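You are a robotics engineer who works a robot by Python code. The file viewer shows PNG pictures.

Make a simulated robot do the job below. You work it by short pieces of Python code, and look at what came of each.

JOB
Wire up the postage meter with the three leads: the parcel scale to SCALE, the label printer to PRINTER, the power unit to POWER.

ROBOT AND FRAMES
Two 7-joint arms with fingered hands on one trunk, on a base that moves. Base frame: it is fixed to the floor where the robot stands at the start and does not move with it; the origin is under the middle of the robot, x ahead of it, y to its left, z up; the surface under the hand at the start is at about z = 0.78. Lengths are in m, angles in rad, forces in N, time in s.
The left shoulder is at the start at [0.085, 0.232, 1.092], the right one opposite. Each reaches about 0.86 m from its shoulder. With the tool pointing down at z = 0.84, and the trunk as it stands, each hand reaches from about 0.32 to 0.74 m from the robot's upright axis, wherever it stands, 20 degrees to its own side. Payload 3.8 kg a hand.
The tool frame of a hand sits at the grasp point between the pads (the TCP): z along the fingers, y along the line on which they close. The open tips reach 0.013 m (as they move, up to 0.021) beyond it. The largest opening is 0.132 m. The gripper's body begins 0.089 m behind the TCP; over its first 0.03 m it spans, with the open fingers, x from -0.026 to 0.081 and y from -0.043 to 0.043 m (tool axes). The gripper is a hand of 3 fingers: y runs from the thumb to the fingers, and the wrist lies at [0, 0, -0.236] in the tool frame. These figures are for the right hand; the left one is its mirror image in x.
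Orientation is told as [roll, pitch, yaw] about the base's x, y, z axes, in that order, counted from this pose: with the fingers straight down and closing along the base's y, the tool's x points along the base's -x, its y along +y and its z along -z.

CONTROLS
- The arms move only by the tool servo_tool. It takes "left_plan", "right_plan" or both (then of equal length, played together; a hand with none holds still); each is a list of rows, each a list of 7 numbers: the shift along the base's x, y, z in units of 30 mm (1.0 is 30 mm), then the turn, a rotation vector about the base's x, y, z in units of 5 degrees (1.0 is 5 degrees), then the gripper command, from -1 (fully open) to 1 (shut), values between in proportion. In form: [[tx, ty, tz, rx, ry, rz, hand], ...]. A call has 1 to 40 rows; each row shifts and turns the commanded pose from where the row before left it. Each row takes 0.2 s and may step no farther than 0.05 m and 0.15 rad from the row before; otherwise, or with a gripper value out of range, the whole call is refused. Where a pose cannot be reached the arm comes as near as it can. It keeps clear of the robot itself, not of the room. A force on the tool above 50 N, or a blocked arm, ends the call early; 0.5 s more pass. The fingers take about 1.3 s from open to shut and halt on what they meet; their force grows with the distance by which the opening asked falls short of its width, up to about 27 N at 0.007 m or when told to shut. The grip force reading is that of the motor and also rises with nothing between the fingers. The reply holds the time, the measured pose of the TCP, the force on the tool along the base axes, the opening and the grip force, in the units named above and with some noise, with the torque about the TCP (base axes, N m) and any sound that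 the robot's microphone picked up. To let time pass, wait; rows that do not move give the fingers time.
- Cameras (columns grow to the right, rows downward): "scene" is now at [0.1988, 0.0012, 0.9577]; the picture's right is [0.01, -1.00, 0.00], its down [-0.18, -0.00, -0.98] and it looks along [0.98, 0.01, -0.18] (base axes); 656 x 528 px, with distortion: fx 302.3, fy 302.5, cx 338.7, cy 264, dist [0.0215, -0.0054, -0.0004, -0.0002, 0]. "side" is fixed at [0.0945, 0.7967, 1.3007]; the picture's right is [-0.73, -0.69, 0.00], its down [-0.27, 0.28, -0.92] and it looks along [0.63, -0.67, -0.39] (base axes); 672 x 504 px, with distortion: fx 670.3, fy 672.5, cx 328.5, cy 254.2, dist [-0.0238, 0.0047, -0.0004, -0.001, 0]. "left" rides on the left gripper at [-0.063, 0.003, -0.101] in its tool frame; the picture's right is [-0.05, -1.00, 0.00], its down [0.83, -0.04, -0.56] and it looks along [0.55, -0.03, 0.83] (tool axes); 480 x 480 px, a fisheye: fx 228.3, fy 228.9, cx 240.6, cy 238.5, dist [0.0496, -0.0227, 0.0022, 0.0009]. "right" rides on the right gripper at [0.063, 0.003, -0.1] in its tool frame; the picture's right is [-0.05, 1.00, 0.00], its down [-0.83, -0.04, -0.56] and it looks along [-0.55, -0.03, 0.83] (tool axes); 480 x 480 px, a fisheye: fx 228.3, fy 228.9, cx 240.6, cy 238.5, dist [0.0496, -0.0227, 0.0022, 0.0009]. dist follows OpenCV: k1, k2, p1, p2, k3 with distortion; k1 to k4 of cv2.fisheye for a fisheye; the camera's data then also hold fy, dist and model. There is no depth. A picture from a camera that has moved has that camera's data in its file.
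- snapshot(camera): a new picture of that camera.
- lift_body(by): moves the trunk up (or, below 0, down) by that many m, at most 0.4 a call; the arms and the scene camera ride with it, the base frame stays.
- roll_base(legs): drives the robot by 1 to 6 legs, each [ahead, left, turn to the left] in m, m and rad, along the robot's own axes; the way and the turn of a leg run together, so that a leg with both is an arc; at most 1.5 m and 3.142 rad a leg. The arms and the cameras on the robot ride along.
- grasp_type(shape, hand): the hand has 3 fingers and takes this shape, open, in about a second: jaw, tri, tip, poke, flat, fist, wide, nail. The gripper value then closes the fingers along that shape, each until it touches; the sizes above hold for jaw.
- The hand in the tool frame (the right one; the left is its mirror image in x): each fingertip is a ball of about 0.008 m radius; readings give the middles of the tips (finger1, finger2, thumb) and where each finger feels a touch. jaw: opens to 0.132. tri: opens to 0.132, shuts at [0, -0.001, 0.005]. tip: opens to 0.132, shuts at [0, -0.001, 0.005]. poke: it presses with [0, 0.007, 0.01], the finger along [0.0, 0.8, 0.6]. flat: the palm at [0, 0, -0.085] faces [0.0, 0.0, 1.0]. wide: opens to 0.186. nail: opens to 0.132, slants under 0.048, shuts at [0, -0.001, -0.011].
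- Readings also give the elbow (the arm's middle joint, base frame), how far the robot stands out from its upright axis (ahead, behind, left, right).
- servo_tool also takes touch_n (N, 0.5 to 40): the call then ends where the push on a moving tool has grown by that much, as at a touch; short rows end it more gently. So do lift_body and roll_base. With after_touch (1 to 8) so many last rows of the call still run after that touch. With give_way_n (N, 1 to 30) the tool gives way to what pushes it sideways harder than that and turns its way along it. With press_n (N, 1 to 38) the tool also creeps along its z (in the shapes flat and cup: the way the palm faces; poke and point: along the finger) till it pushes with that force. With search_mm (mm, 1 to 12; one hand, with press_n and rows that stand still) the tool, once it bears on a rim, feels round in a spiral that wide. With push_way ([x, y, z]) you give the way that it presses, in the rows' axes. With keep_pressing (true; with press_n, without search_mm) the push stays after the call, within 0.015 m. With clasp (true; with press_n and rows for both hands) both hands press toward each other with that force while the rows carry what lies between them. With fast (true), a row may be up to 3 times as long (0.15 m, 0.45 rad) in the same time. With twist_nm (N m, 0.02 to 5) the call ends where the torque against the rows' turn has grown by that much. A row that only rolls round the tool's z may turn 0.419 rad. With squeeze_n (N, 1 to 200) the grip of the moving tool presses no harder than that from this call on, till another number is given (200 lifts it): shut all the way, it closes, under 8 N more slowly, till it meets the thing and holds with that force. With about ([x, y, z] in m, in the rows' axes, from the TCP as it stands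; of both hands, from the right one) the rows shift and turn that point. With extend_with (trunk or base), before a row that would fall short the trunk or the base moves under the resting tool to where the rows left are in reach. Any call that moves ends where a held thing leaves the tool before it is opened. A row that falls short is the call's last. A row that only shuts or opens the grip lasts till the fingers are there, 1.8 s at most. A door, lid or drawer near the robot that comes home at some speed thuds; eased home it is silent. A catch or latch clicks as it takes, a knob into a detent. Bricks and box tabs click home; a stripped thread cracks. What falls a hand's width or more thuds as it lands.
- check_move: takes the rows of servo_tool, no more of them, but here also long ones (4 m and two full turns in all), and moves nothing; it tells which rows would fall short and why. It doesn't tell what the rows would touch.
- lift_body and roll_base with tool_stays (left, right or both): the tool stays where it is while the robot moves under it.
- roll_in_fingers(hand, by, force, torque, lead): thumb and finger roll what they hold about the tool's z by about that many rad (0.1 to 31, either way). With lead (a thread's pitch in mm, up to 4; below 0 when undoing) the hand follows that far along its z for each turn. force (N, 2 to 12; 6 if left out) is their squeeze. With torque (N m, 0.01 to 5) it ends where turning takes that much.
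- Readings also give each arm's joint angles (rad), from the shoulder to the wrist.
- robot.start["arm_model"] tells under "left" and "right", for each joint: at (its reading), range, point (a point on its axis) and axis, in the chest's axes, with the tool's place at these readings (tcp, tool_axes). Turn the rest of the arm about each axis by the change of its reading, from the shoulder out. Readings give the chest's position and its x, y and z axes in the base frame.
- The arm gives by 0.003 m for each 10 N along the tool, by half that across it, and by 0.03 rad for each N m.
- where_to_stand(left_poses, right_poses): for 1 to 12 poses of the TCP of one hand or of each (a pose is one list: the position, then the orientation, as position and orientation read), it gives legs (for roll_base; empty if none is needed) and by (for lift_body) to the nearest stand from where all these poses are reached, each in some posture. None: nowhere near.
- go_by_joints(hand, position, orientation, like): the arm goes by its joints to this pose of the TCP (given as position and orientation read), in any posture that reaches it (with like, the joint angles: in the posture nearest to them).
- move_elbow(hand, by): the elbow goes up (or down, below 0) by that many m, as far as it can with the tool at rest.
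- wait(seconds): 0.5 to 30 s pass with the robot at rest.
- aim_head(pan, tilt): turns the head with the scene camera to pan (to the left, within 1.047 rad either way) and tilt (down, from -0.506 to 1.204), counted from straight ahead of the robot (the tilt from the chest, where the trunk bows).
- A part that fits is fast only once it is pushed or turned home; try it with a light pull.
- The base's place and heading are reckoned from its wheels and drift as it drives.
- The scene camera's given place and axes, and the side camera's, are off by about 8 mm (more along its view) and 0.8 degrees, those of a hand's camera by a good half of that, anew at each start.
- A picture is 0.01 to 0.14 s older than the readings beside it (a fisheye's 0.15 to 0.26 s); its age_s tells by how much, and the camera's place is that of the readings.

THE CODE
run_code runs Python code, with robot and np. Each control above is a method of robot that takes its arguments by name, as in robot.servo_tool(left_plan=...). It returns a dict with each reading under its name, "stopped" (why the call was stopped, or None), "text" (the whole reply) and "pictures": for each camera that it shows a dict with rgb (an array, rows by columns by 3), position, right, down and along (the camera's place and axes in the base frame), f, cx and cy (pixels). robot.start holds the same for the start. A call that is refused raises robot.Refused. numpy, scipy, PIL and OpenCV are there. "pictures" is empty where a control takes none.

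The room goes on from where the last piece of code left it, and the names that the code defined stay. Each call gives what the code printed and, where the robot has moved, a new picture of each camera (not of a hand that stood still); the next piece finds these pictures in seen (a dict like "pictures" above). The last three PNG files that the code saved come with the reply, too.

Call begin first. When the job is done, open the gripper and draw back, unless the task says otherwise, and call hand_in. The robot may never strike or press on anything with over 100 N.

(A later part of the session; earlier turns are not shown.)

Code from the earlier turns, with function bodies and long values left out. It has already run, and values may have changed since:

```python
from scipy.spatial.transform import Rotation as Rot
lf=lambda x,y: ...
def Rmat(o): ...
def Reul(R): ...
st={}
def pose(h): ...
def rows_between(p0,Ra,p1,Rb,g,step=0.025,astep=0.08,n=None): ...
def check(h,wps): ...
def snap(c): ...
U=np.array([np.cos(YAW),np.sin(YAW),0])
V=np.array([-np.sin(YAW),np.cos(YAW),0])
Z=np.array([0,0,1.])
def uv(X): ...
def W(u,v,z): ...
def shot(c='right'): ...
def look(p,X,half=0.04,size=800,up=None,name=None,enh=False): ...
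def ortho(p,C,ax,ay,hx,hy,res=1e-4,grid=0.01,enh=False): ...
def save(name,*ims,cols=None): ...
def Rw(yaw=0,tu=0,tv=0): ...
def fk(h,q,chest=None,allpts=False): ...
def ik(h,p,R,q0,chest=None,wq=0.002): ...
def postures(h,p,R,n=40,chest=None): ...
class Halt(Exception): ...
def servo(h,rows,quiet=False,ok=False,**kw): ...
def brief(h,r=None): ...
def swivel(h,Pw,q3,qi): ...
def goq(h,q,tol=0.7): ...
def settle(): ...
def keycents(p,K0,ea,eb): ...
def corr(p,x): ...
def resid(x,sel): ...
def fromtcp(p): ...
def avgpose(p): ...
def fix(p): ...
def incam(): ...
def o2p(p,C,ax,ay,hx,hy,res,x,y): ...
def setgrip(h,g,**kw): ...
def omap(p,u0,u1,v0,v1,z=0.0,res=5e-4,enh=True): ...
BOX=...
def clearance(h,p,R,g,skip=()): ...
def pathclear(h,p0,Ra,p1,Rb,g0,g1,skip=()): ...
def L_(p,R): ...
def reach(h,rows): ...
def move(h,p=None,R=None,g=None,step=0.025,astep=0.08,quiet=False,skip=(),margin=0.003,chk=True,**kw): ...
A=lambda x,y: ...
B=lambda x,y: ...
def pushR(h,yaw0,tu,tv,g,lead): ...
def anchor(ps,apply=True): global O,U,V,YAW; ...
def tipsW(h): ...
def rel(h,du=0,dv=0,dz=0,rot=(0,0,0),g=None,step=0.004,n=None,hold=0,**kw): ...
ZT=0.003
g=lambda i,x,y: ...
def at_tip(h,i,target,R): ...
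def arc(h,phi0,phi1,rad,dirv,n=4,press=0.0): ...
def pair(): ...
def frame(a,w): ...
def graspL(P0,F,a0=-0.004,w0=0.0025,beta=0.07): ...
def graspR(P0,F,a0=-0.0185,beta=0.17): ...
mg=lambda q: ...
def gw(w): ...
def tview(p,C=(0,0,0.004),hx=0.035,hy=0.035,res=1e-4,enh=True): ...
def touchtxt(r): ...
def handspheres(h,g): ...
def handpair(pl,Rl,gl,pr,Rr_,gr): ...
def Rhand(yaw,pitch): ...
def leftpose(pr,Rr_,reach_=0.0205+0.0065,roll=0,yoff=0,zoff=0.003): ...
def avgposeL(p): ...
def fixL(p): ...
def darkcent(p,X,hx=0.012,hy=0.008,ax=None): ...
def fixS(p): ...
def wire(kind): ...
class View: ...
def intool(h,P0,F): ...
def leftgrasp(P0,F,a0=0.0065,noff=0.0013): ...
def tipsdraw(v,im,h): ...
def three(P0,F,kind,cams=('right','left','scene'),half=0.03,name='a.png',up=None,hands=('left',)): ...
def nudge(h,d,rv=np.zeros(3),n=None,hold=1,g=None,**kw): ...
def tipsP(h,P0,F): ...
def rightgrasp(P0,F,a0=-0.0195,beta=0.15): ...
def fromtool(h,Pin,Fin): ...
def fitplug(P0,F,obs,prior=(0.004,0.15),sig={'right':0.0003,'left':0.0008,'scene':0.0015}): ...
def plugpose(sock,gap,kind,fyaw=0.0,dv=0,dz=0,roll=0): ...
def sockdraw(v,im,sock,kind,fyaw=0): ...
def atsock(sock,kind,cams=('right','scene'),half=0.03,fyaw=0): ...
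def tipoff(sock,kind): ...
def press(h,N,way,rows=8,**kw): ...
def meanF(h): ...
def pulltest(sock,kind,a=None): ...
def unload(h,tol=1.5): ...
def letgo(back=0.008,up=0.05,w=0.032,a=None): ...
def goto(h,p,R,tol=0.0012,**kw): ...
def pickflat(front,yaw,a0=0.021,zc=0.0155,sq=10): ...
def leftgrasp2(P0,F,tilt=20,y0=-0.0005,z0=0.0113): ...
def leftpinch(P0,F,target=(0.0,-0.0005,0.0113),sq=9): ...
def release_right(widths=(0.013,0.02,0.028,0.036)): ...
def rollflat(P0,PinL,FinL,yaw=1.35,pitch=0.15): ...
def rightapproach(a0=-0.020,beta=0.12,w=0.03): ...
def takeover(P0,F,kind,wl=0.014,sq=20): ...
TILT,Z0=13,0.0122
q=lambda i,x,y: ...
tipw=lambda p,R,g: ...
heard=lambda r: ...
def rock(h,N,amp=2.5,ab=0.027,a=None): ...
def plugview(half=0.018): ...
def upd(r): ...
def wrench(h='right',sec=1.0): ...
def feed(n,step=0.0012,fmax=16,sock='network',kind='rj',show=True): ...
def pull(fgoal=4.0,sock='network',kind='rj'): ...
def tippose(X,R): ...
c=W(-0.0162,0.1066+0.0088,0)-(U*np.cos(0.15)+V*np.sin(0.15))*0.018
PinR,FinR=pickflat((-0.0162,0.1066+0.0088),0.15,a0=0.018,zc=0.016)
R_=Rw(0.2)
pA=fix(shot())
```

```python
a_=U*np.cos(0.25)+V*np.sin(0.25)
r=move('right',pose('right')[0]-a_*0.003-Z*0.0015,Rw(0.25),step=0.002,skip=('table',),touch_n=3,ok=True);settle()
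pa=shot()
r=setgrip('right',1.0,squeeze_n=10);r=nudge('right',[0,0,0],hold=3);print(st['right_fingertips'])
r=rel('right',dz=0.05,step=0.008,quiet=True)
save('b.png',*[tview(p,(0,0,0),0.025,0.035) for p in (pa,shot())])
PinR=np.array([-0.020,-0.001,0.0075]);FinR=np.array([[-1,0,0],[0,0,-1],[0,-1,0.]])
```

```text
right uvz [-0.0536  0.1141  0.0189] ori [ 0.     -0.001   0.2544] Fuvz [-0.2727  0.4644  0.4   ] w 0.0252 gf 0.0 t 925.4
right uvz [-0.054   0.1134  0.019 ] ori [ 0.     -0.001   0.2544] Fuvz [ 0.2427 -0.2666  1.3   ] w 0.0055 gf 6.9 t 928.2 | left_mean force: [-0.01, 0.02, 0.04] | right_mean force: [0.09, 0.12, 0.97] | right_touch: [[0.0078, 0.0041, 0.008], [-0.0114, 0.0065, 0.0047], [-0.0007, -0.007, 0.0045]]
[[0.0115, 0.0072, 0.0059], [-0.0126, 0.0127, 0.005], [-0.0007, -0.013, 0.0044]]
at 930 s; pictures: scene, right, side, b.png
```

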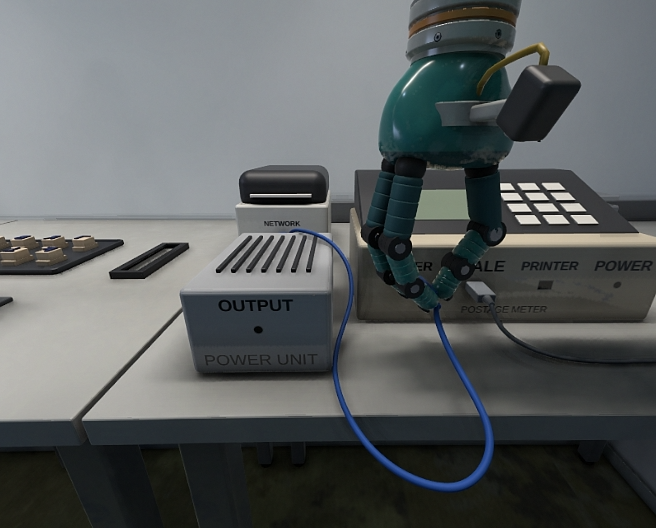

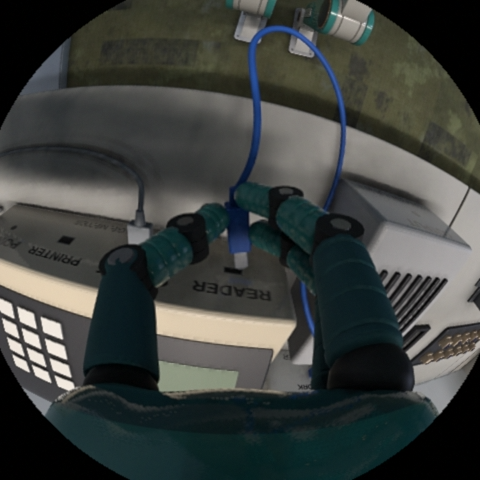

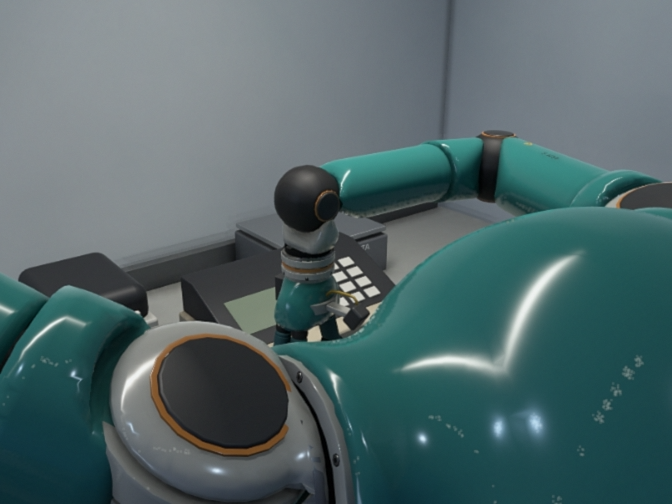

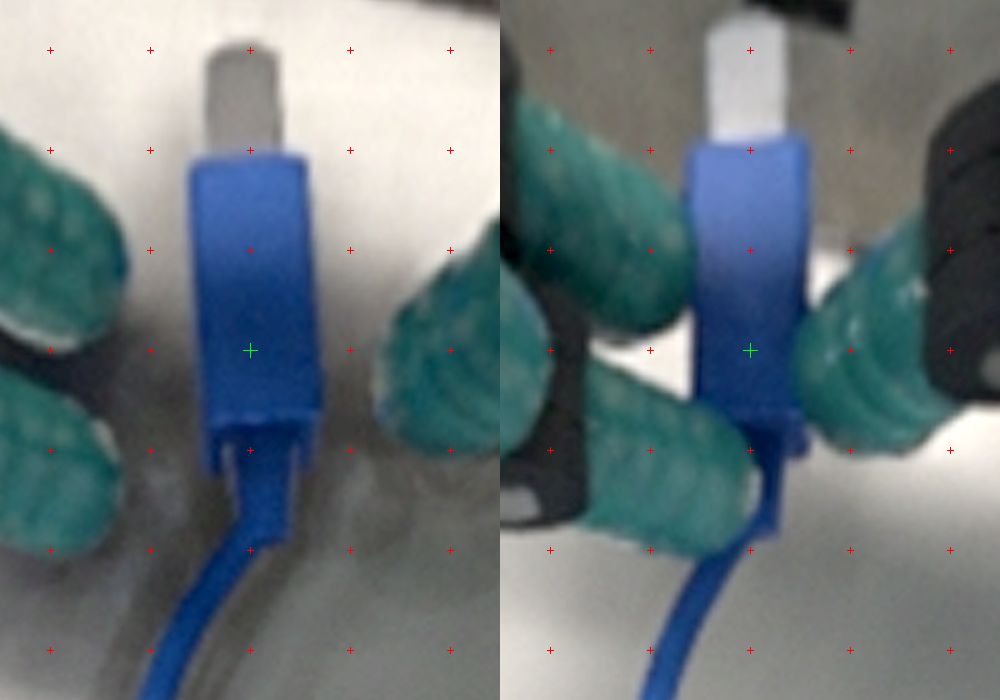

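```python
r=move('right',W(-0.05,0.10,0.16),Rw(0.5),step=0.015,quiet=True)
r=move('right',W(0.03,0.05,0.19),Rhand(1.35,0.55),step=0.015)
r=move('left',W(0.06,0.30,0.28),Rw(1.35,-0.9,0),g=gw(0.017))
pl,Rl=leftpose(*pose('right'),reach_=0.07,zoff=0.008)
print(uv(pl),handpair(pl,Rl,gw(0.017),*pose('right'),0.8))
r=goto('left',pl,Rl)
P0,F=fromtool('right',PinR,FinR)
vR,vL,vS=three(P0,F,'rj')
```

```text
right uvz [0.0295 0.05   0.1891] ori [ 0.004  -0.55    1.3534] Fuvz [-1.4381 -0.5214  0.2   ] w 0.0047 gf 6.7 t 934.9 | right_touch: [[0.0075, 0.0025, 0.0127], [-0.011, 0.0068, 0.0039], [-0.0003, -0.0055, 0.0051]]
left uvz [0.0615 0.3004 0.2808] ori [-0.272   0.873   1.2164] Fuvz [ 0.2427 -0.2666 -0.3   ] w 0.0166 gf 0.3 t 939.2 | right_touch: [[0.0072, 0.0028, 0.013], [-0.0107, 0.0061, 0.0045], [-0.0015, -0.0053, 0.0048]]
[0.0442 0.116  0.221 ] 0.03958857985041879
left uvz [0.0453 0.1162 0.2211] ori [0.     1.018  1.3584] Fuvz [-0.1378 -0.4255 -0.1   ] w 0.0166 gf 0.1 t 941.7 | right_touch: [[0.0075, 0.003, 0.0132], [-0.0112, 0.0075, 0.004], [-0.0008, -0.0057, 0.0063]]
at 942 s; pictures: scene, right, left, side, a.png
```

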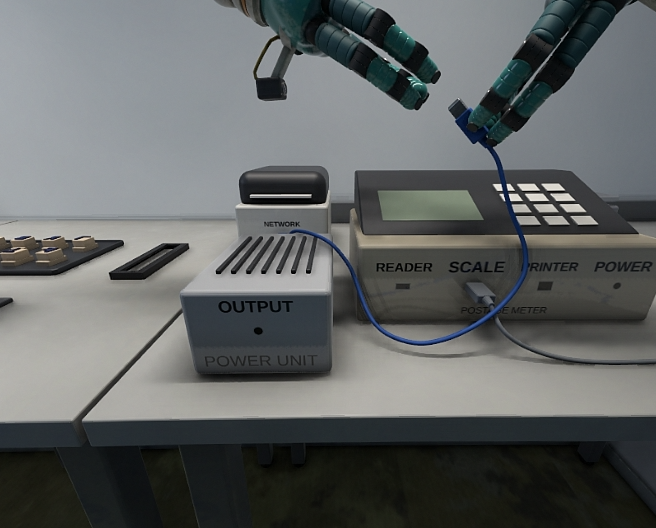

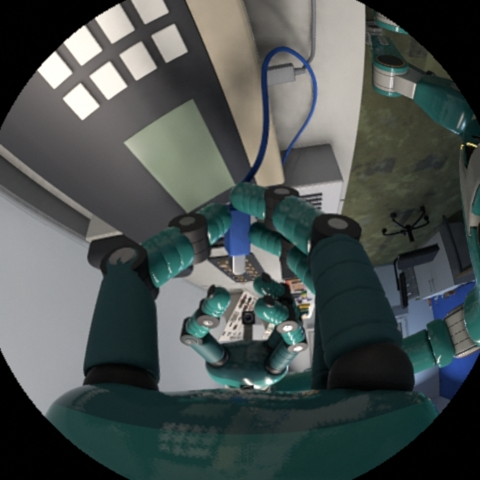

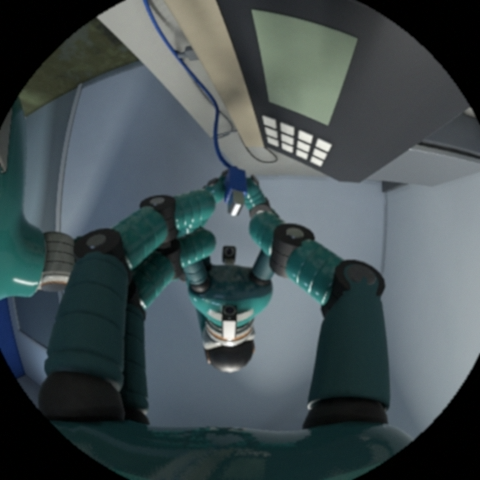

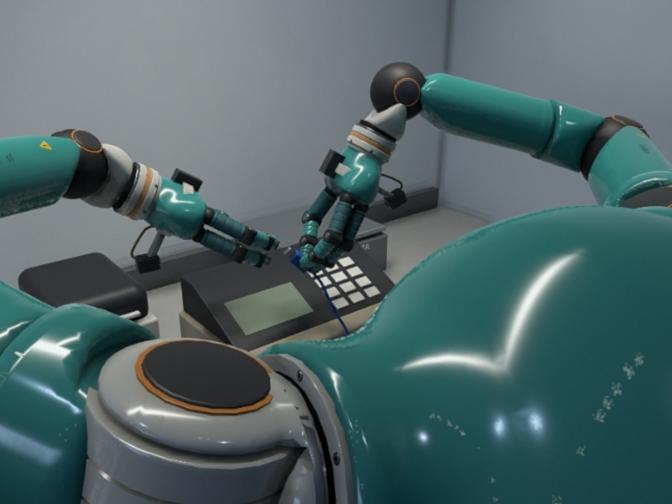

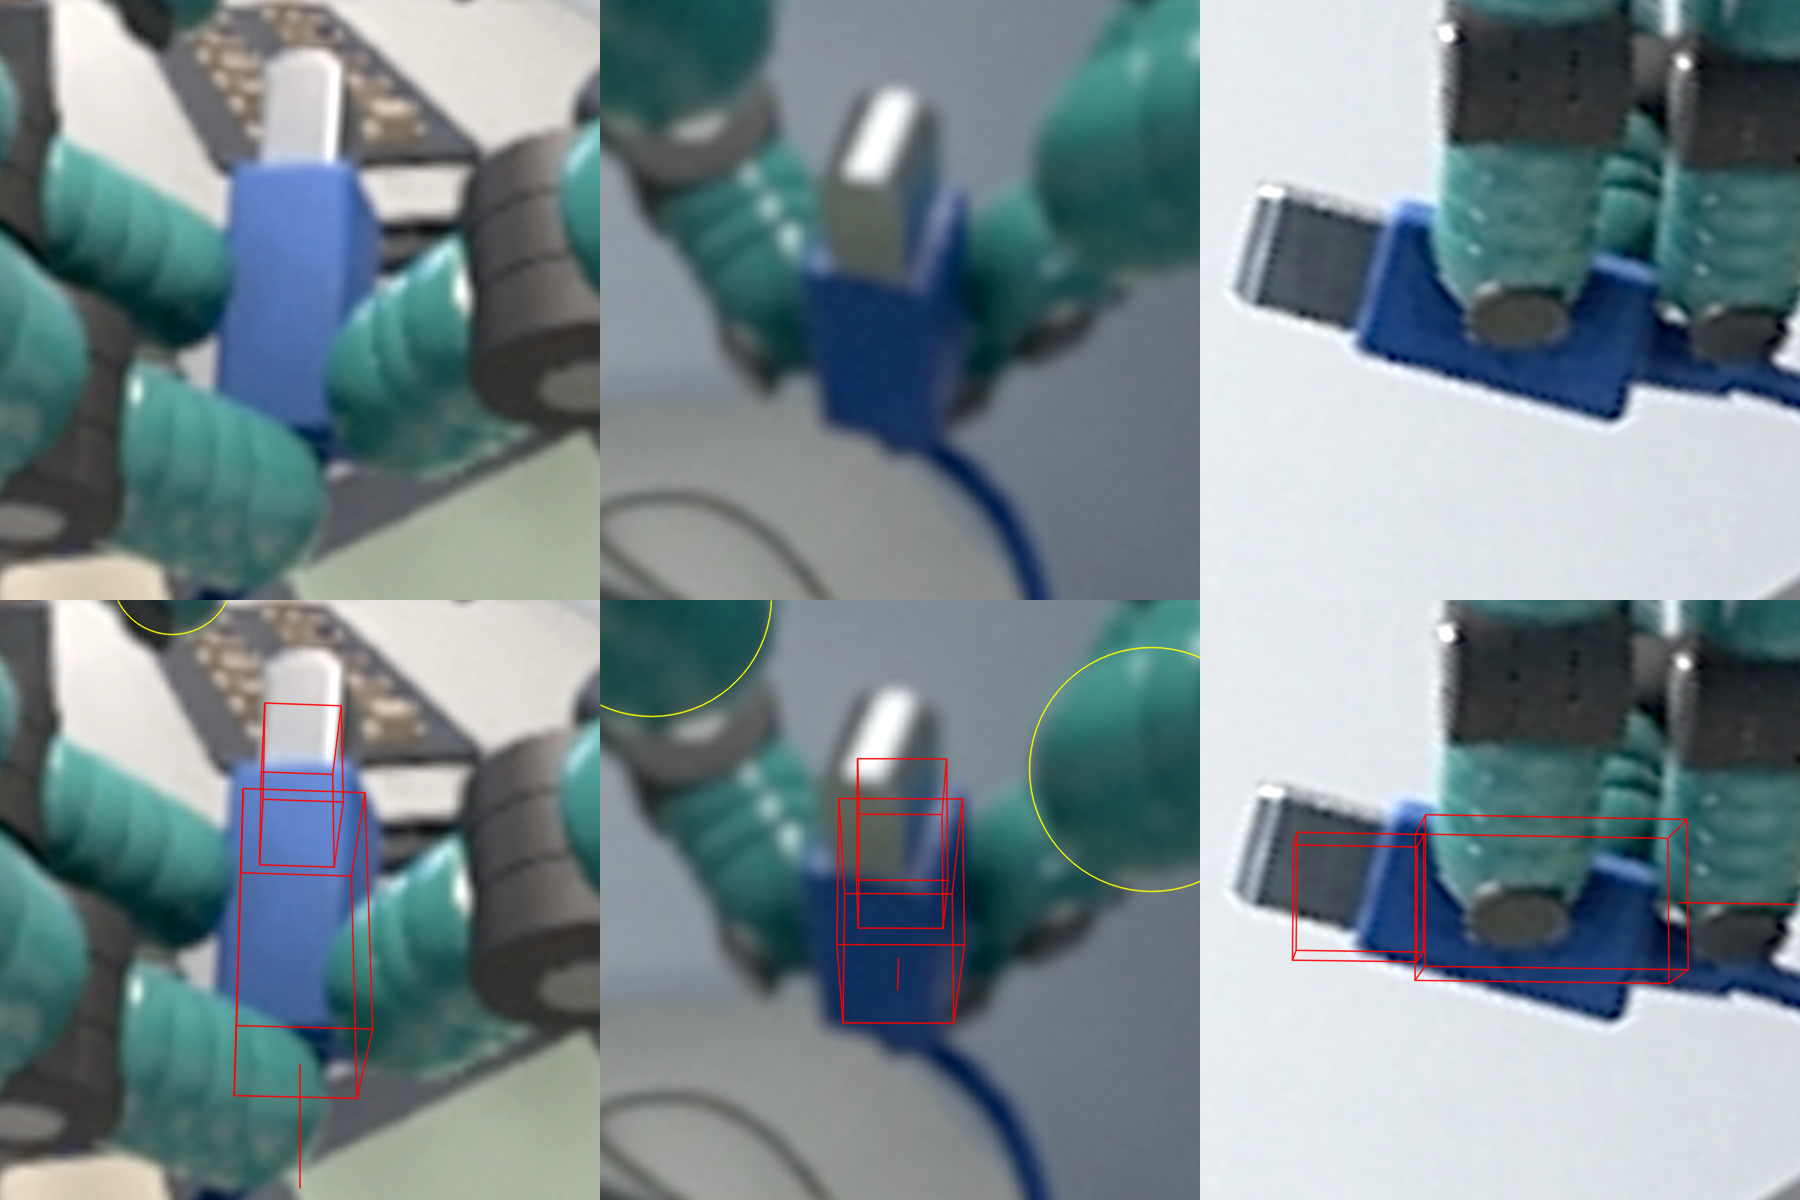

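```python
obs=[(vR,(0,7.5,-6),(232,165)),(vR,(0,7.5,6),(354,163)),(vR,(0,-7.5,6),(382,232)),(vR,(-26,7.5,6),(330,432)),(vR,(11,5.85,-4),(265,62)),(vR,(11,5.85,4),(340,58)),
(vL,(0,-7.5,6),(205,270)),(vL,(0,-7.5,-6),(330,298)),(vL,(0,7.5,-6),(368,190)),(vL,(-26,-7.5,6),(226,425)),(vL,(-26,-7.5,-6),(345,448)),(vL,(12.5,5.85,0),(298,90)),(vL,(12.5,-5.85,0),(262,178)),
(vS,(0,7.5,-6),(198,215)),(vS,(0,-7.5,-6),(153,346)),(vS,(-26,-7.5,-6),(420,422)),(vS,(12.5,5.85,-2),(62,190)),(vS,(12.5,-5.85,-2),(34,292))]
P0,F=fitplug(P0,F,obs,prior=(0.005,0.3))
PinR,FinR=intool('right',P0,F);print(PinR,FinR.round(3),tipsP('right',P0,F))
save('b.png',*[v.drawn(P0,F,'rj') for v in (vR,vL,vS)])
# level the plug a little by the right wrist, about the plug's front
pr_,Rr_=pose('right');Q=Rot.from_rotvec(Rr_[:,1]*0.15).as_matrix()
r=goto('right',P0+Q@(pr_-P0),Q@Rr_)
P0,F=fromtool('right',PinR,FinR)
pl,Rl=leftgrasp2(P0,F,tilt=TILT,z0=Z0)
print(handpair(pl,Rl,gw(0.016),*pose('right'),gw(0.01)))
r=move('left',pl-Rl[:,2]*0.035,Rl,step=0.01,quiet=True)
r=goto('left',pl-Rl[:,2]*0.012,Rl,step=0.004,chk=False)
P0,F=fromtool('right',PinR,FinR)
print(intool('left',P0,F),tipsP('left',P0,F))
vR,vL,vS=three(P0,F,'rj')
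```

```text
fit shift [2.6 3.9 0.7] turn a,w,n [-15.9  -6.1  15.5] view offs [-0.   0.  -0.3  0.2 -1.6  1. ] res mm [-0.  -0.1 -0.2 -0.1 -0.2 -1.5  0.1 -0.2  0.1  0.7  0.3  0.8 -0.   0.3 -0.1  0.   0.3 -1.3  0.4 -0.1 -0.6 -0.   0.1 -0.1 -0.1  0.6 -0.3 -1.   0.   0.4 -1.4
  0.2  1.  -0.8  0.6  0.2]
[-0.0226 -0.0017  0.0036] [[-0.958  0.248  0.141]
 [-0.067  0.284 -0.957]
 [-0.278 -0.926 -0.255]] [[-33.8, 9.0, -1.1], [-10.9, 5.3, -12.8], [-21.7, 1.8, 12.9]]
right uvz [0.029  0.049  0.1921] ori [ 0.     -0.401   1.3554] Fuvz [-0.3206 -0.5543 -0.5   ] w 0.0045 gf 7.4 t 943.6 | left_mean force: [0.09, 0.01, -0.18] | right_mean force: [-0.14, -0.3, -0.26] | right_touch: [[0.0057, 0.0024, 0.013], [-0.0114, 0.0064, 0.0053], [-0.0007, -0.0064, 0.0057]]
0.0023704157136224396
left uvz [0.0452 0.0856 0.2143] ori [-0.055   0.857   0.9024] Fuvz [-0.4944 -0.0749  0.1   ] w 0.0166 gf 0.0 t 948.0 | left_mean force: [0.03, 0.06, 0.16] | right_mean force: [0.21, -0.63, 0.05] | right_touch: [[0.0062, 0.0027, 0.013], [-0.0105, 0.0064, 0.0043], [-0.0009, -0.0063, 0.0058]]
(array([-0.0007, -0.0005,  0.0248]), array([[ 0.0011,  1.    , -0.003 ],
       [ 0.2255, -0.0032, -0.9742],
       [-0.9743,  0.0004, -0.2255]])) [[23.4, -11.5, -11.6], [23.6, 12.5, -11.4], [17.4, 0.5, 20.9]]
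at 948 s; pictures: scene, right, left, side, b.png, a.png
```

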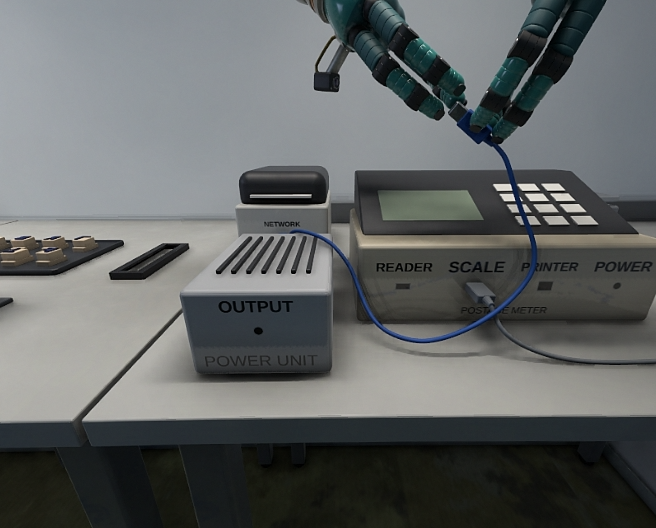

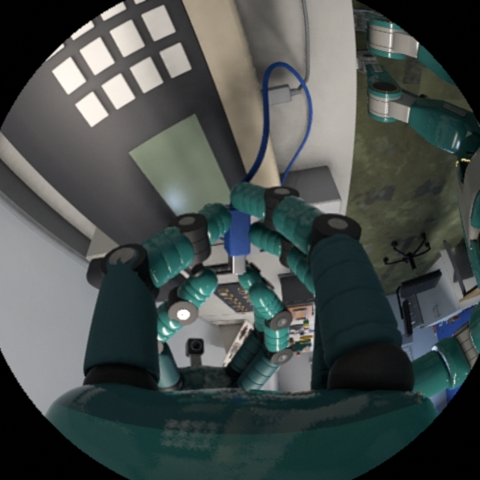

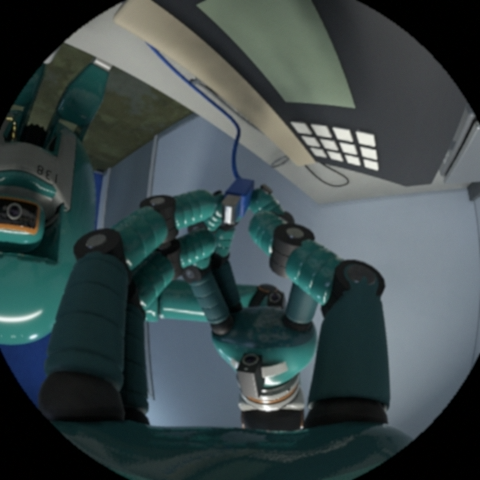

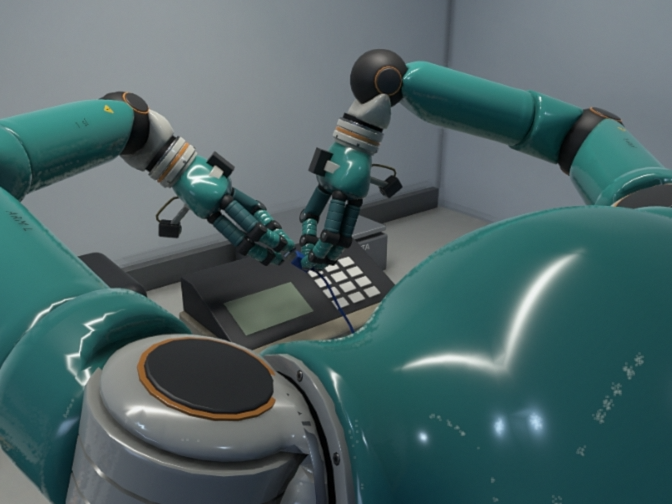

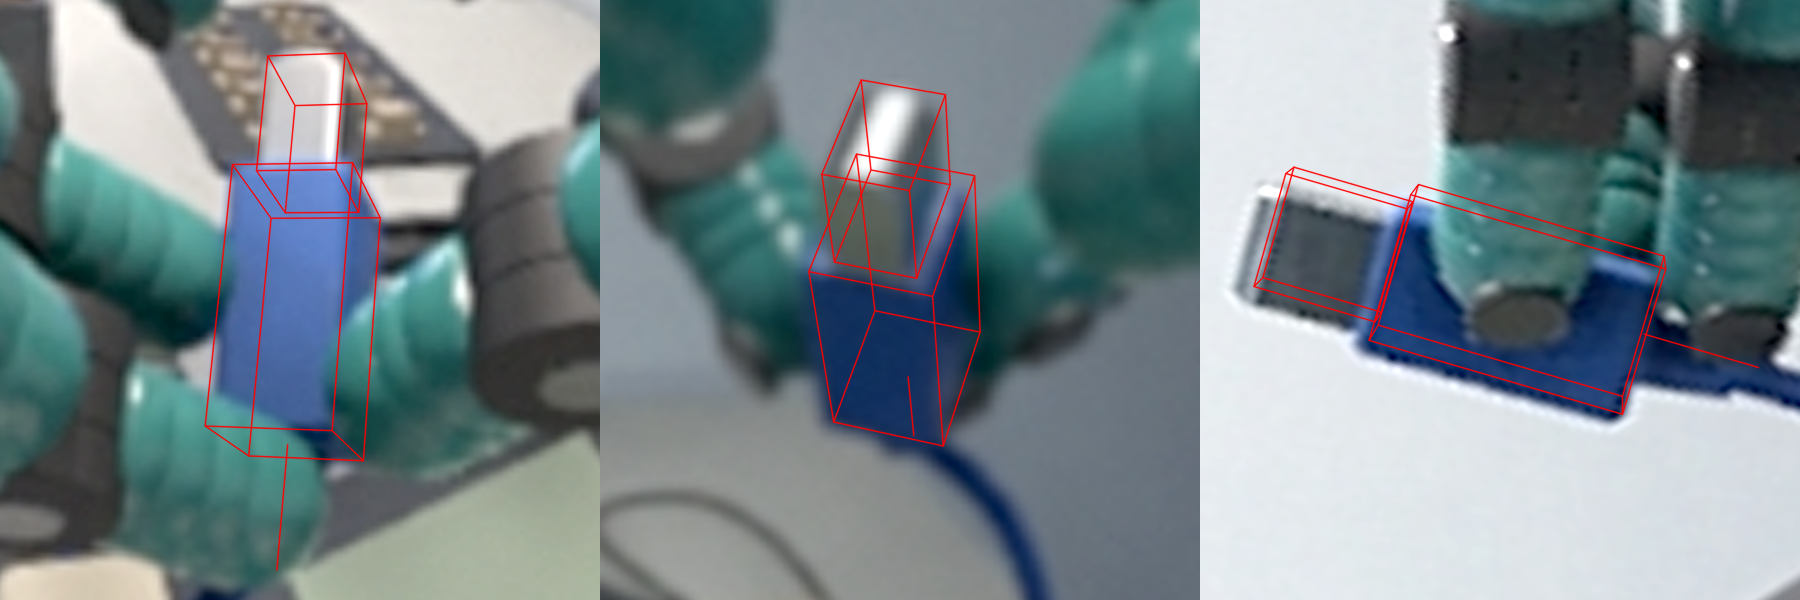

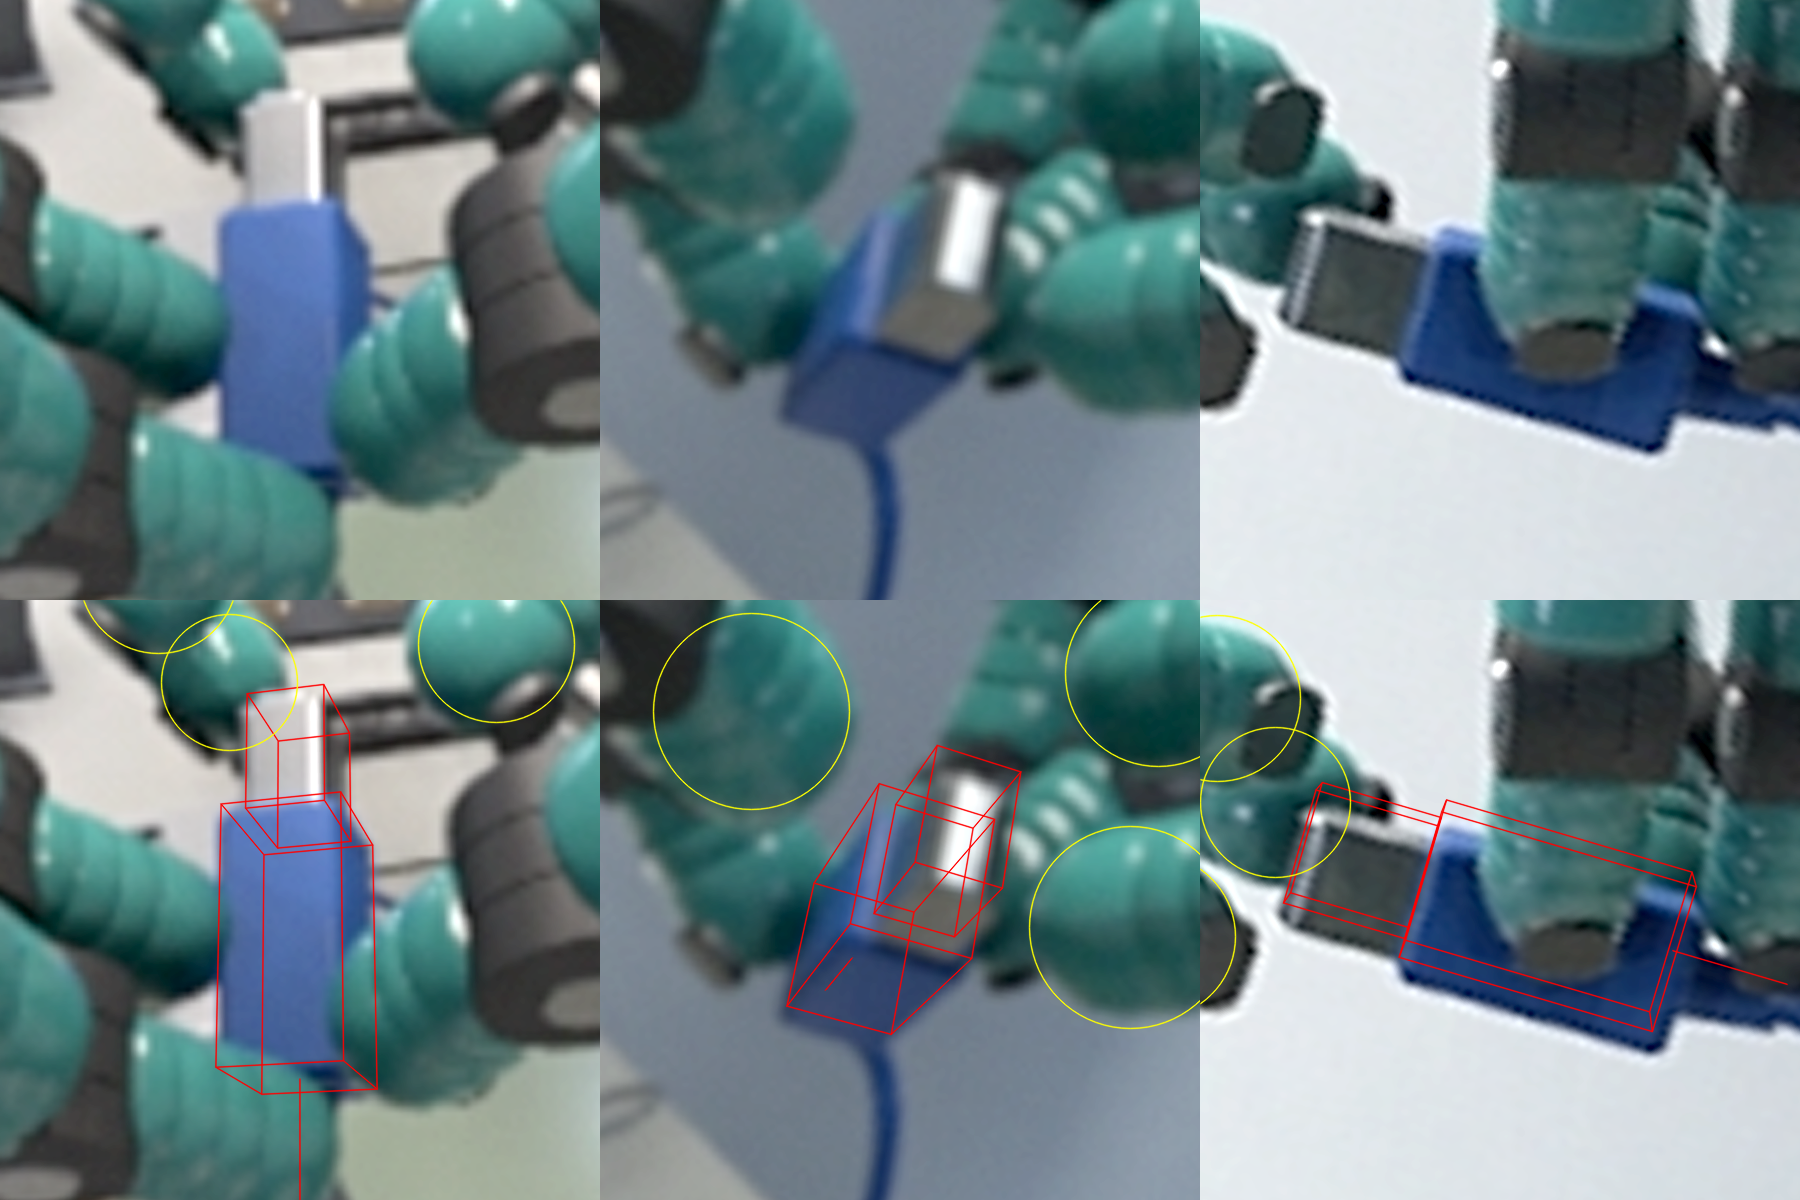

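```python
PinR=PinR+FinR@np.array([0.0003,-0.001,0])
P0,F=fromtool('right',PinR,FinR)
def leftpinch2(P0,F,target,sq=7):
    for it in range(3):
        Pin,_=intool('left',P0,F);e=Pin-np.array(target)
        if it and np.abs(e).max()<0.0012: break
        r=nudge('left',pose('left')[1]@e*(1.0 if it==0 else 0.5),n=max(1,int(np.linalg.norm(e)/0.002)),hold=2,quiet=True)
        print((intool('left',P0,F)[0]*1000).round(1),touchtxt(r)[:1] if 'left_touch' in r['text'] else '',st['left_ft_force'])
    vs=three(P0,F,'rj',name='b.png')
    r=setgrip('left',1.0,squeeze_n=sq);r=nudge('left',[0,0,0],hold=3);print(tipsP('left',P0,F))
leftpinch2(P0,F,(0.0,-0.001,Z0))
vR,vL,vS=three(P0,F,'rj')
```

```text
[ 2.2 -3.5 12.6]  [0.1, 1.3, 0.7]
[-0.7 -1.4 11.7]  [-0.7, 0.1, 0.0]
left uvz [0.0396 0.0787 0.2052] ori [-0.055   0.856   0.9044] Fuvz [ 0.5543 -0.3206  1.4   ] w 0.0021 gf 5.1 t 952.6 | left_mean force: [0.94, 0.08, 0.82] | left_touch: [[-0.0076, 0.0049, 0.0041], [0.0038, 0.005, 0.0024], [-0.0021, -0.0039, 0.0064]] | right_mean force: [-1.1, 0.04, -0.98] | right_touch: [[0.006, 0.0029, 0.0126], [-0.0117, 0.0076, 0.0048], [-0.0012, -0.0053, 0.0057]]
[[9.5, -11.1, -9.1], [8.7, 12.4, -4.4], [6.9, 1.0, 10.4]]
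at 953 s; pictures: scene, left, side, b.png, a.png
```

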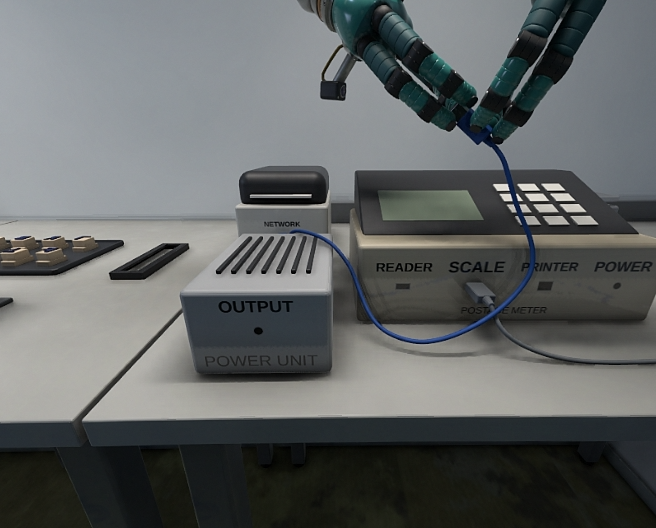

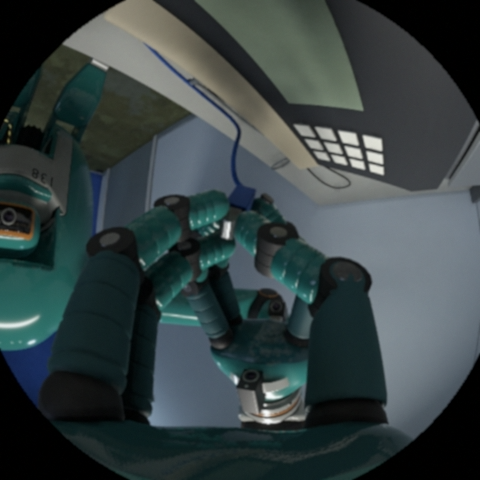

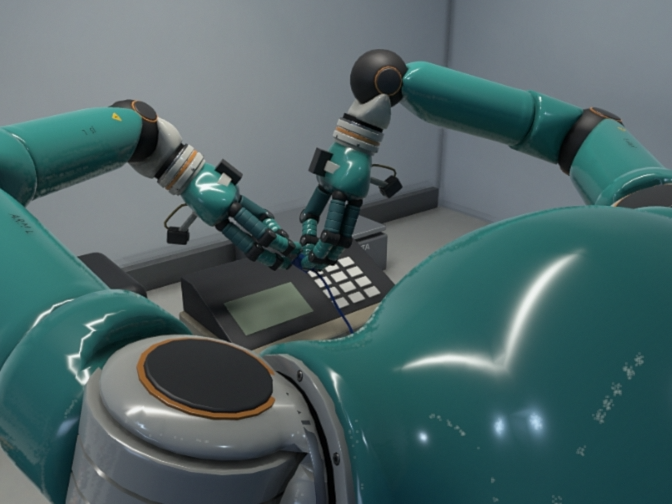

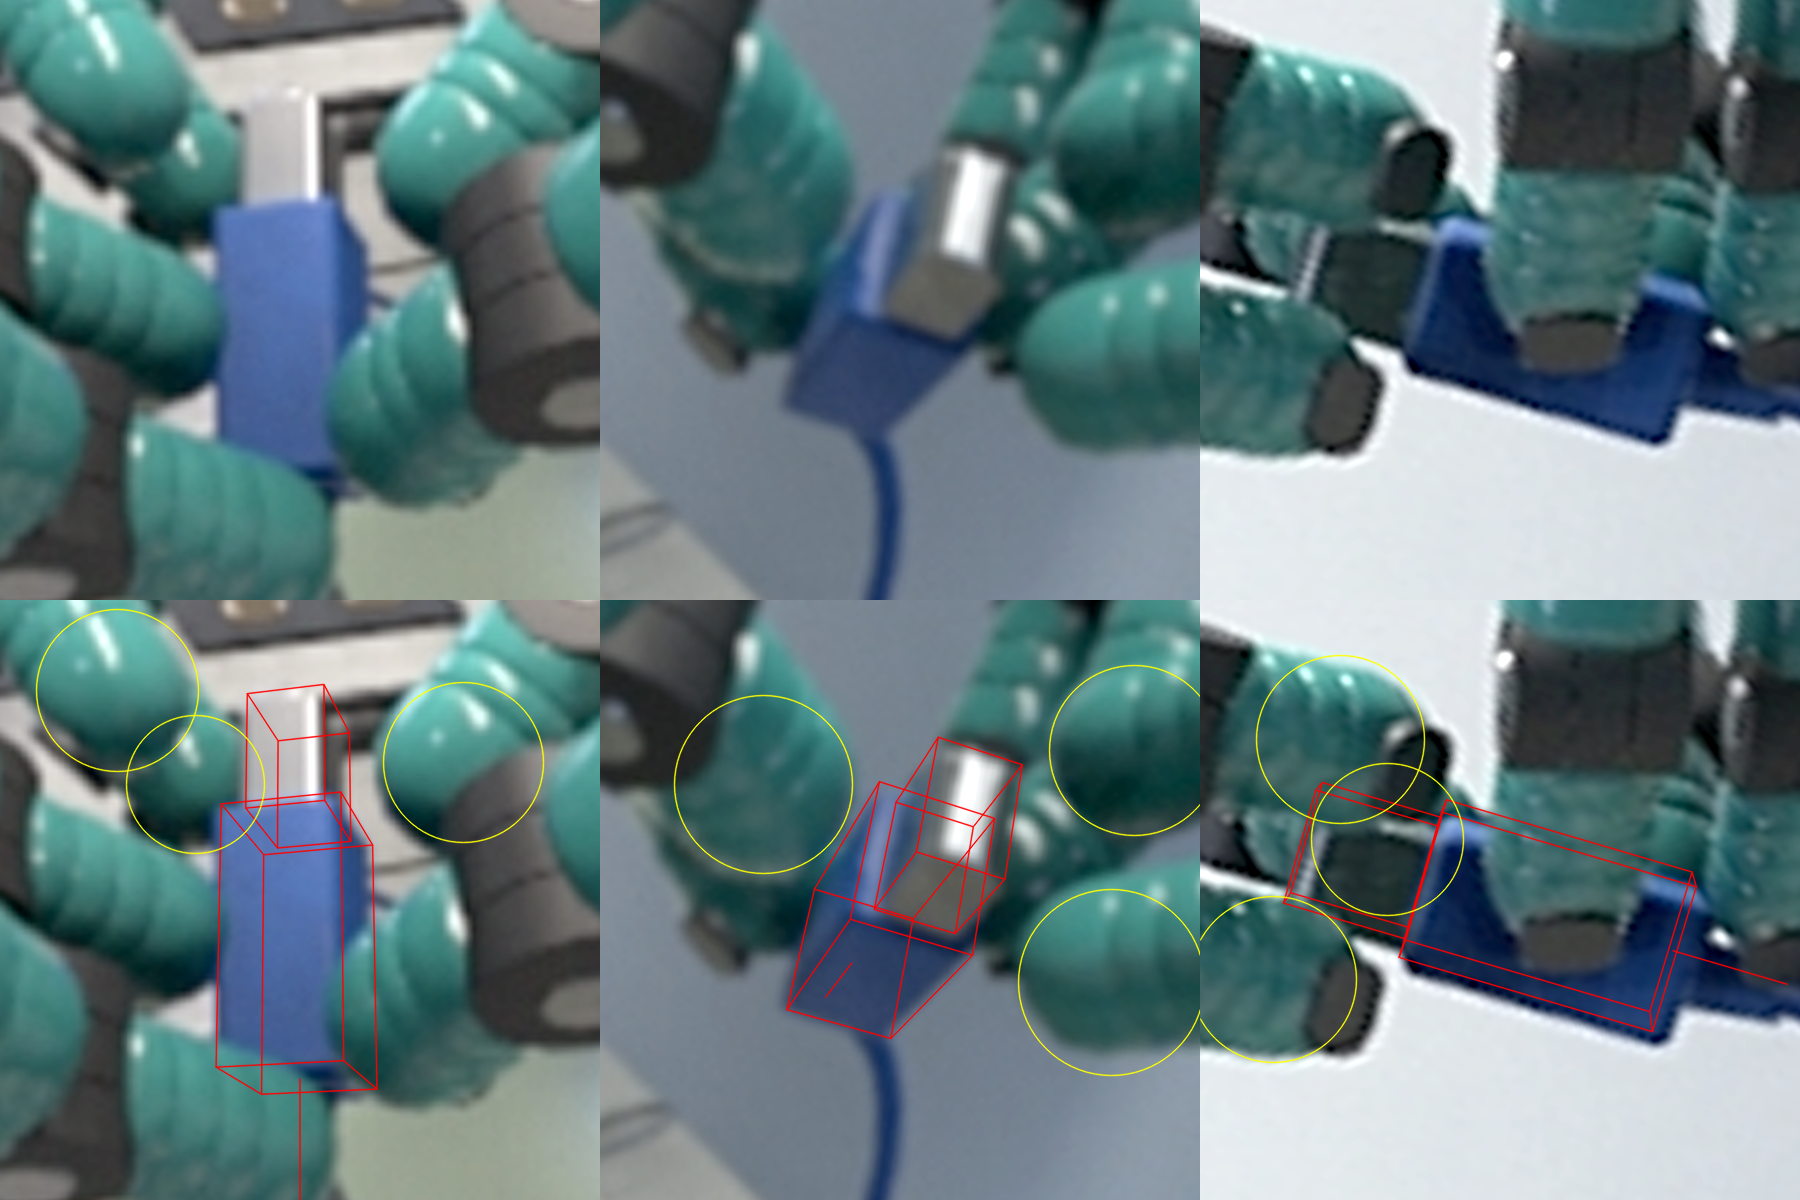

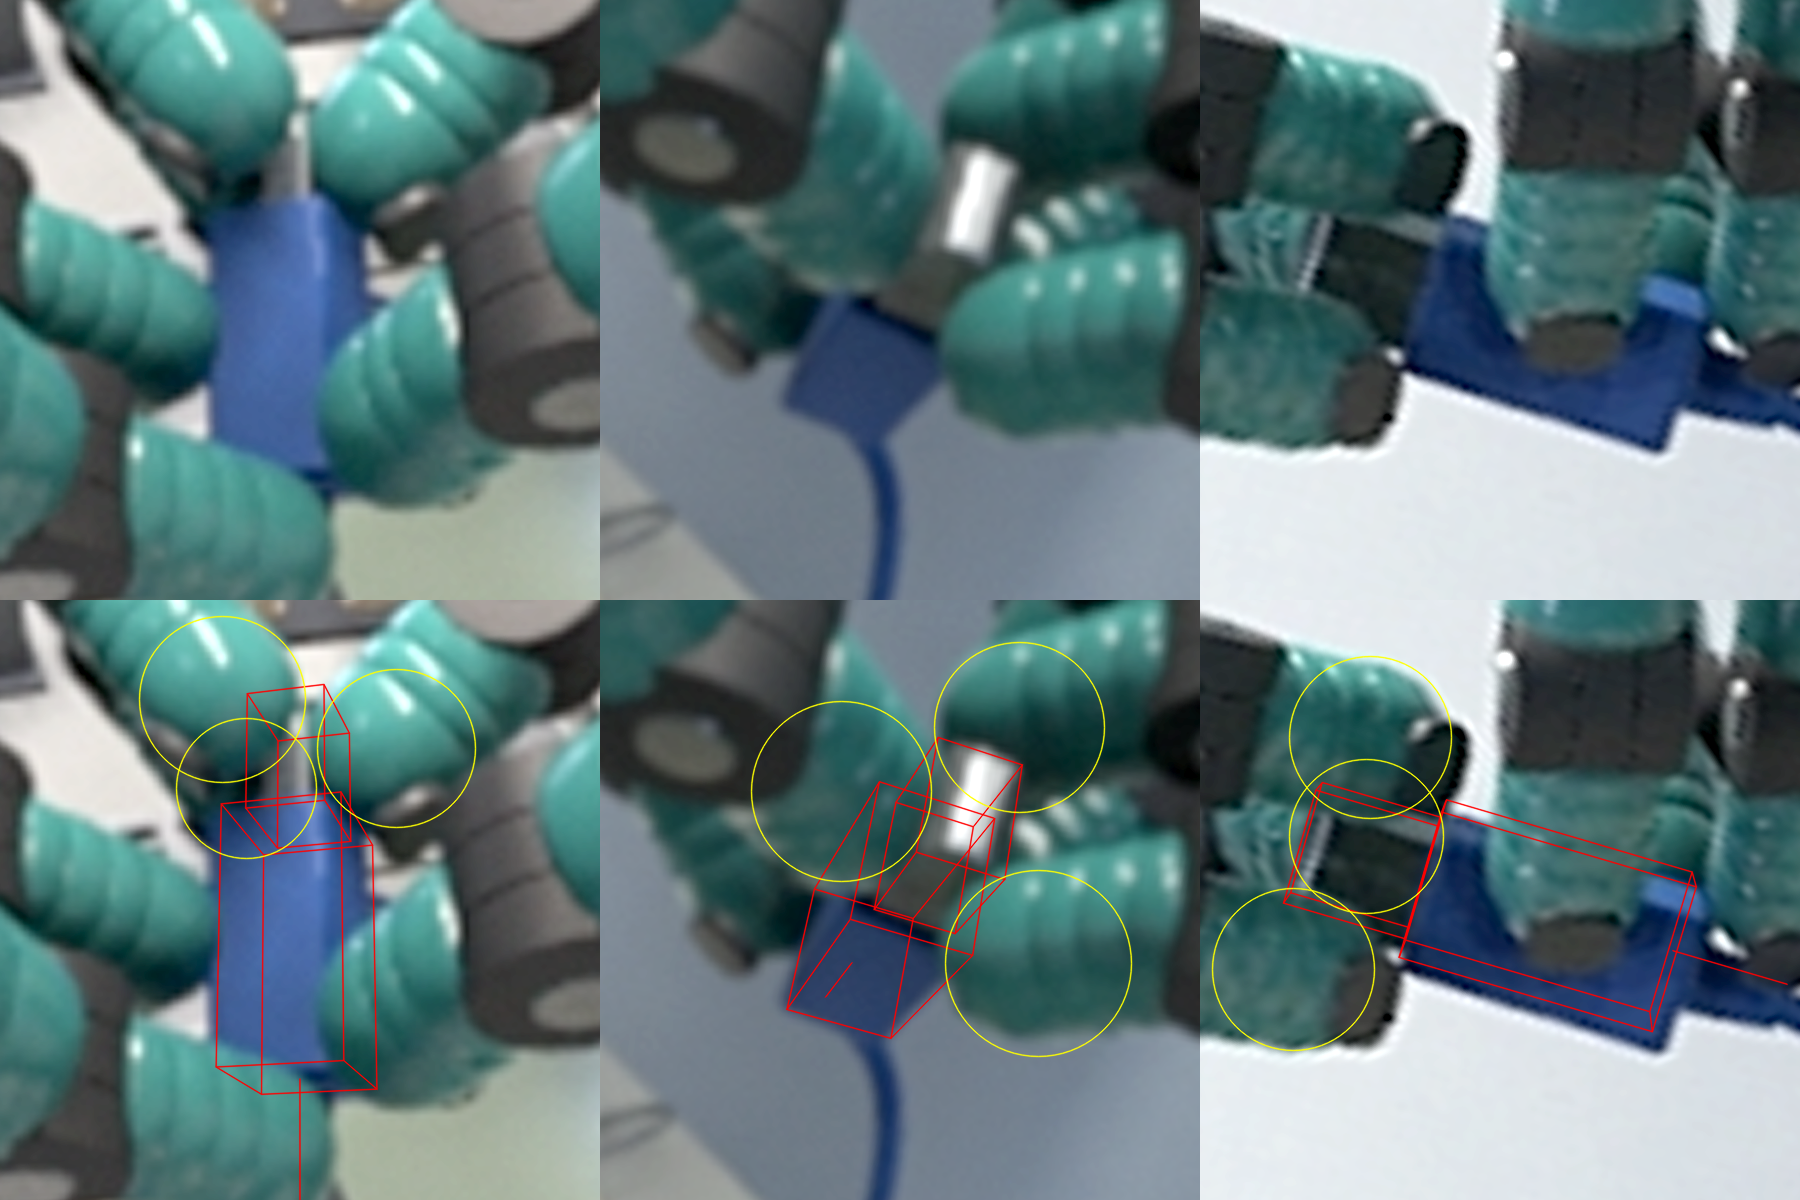

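```python
r=servo('left',[[0,0,0,0,0,0,gw(0.014)]]*4,quiet=True)
r=nudge('left',F@np.array([0.0,-0.0013,0.0005]),hold=3,quiet=True)
P0,F=fromtool('right',PinR,FinR);print(intool('left',P0,F)[0]*1000)
r=setgrip('left',1.0,squeeze_n=7);r=nudge('left',[0,0,0],hold=3);print(tipsP('left',P0,F))
vR,vL,vS=three(P0,F,'rj')
```

```text
>>> HEARD thud 954.4
left uvz [0.0393 0.0786 0.205 ] ori [-0.054   0.856   0.9024] Fuvz [-0.4255  0.1378 -0.1   ] w 0.0132 gf 0.0 t 954.4 STOPPED: stopped in row 3 (right hand): the held thing left the tool; the commanded pose is now the measured one | left_mean force: [0.6, 0.22, 0.42] | right_mean force: [-0.45, 0.05, -0.47] | heard: thud | stopped in row 3 (right hand): the held thing left the tool; the commanded pose is now the measured one
Traceback (most recent call last):
  File "code143", line 1, in <module>
    r=servo('left',[[0,0,0,0,0,0,gw(0.014)]]*4,quiet=True)
  File "code13", line 11, in servo
    if bad and not ok: raise Halt('move did not finish')
                       ^^^^^^^^^^^^^^^^^^^^^^^^^^^^^^^^^
Halt: move did not finish
at 954 s; pictures: scene, right, left, side
```

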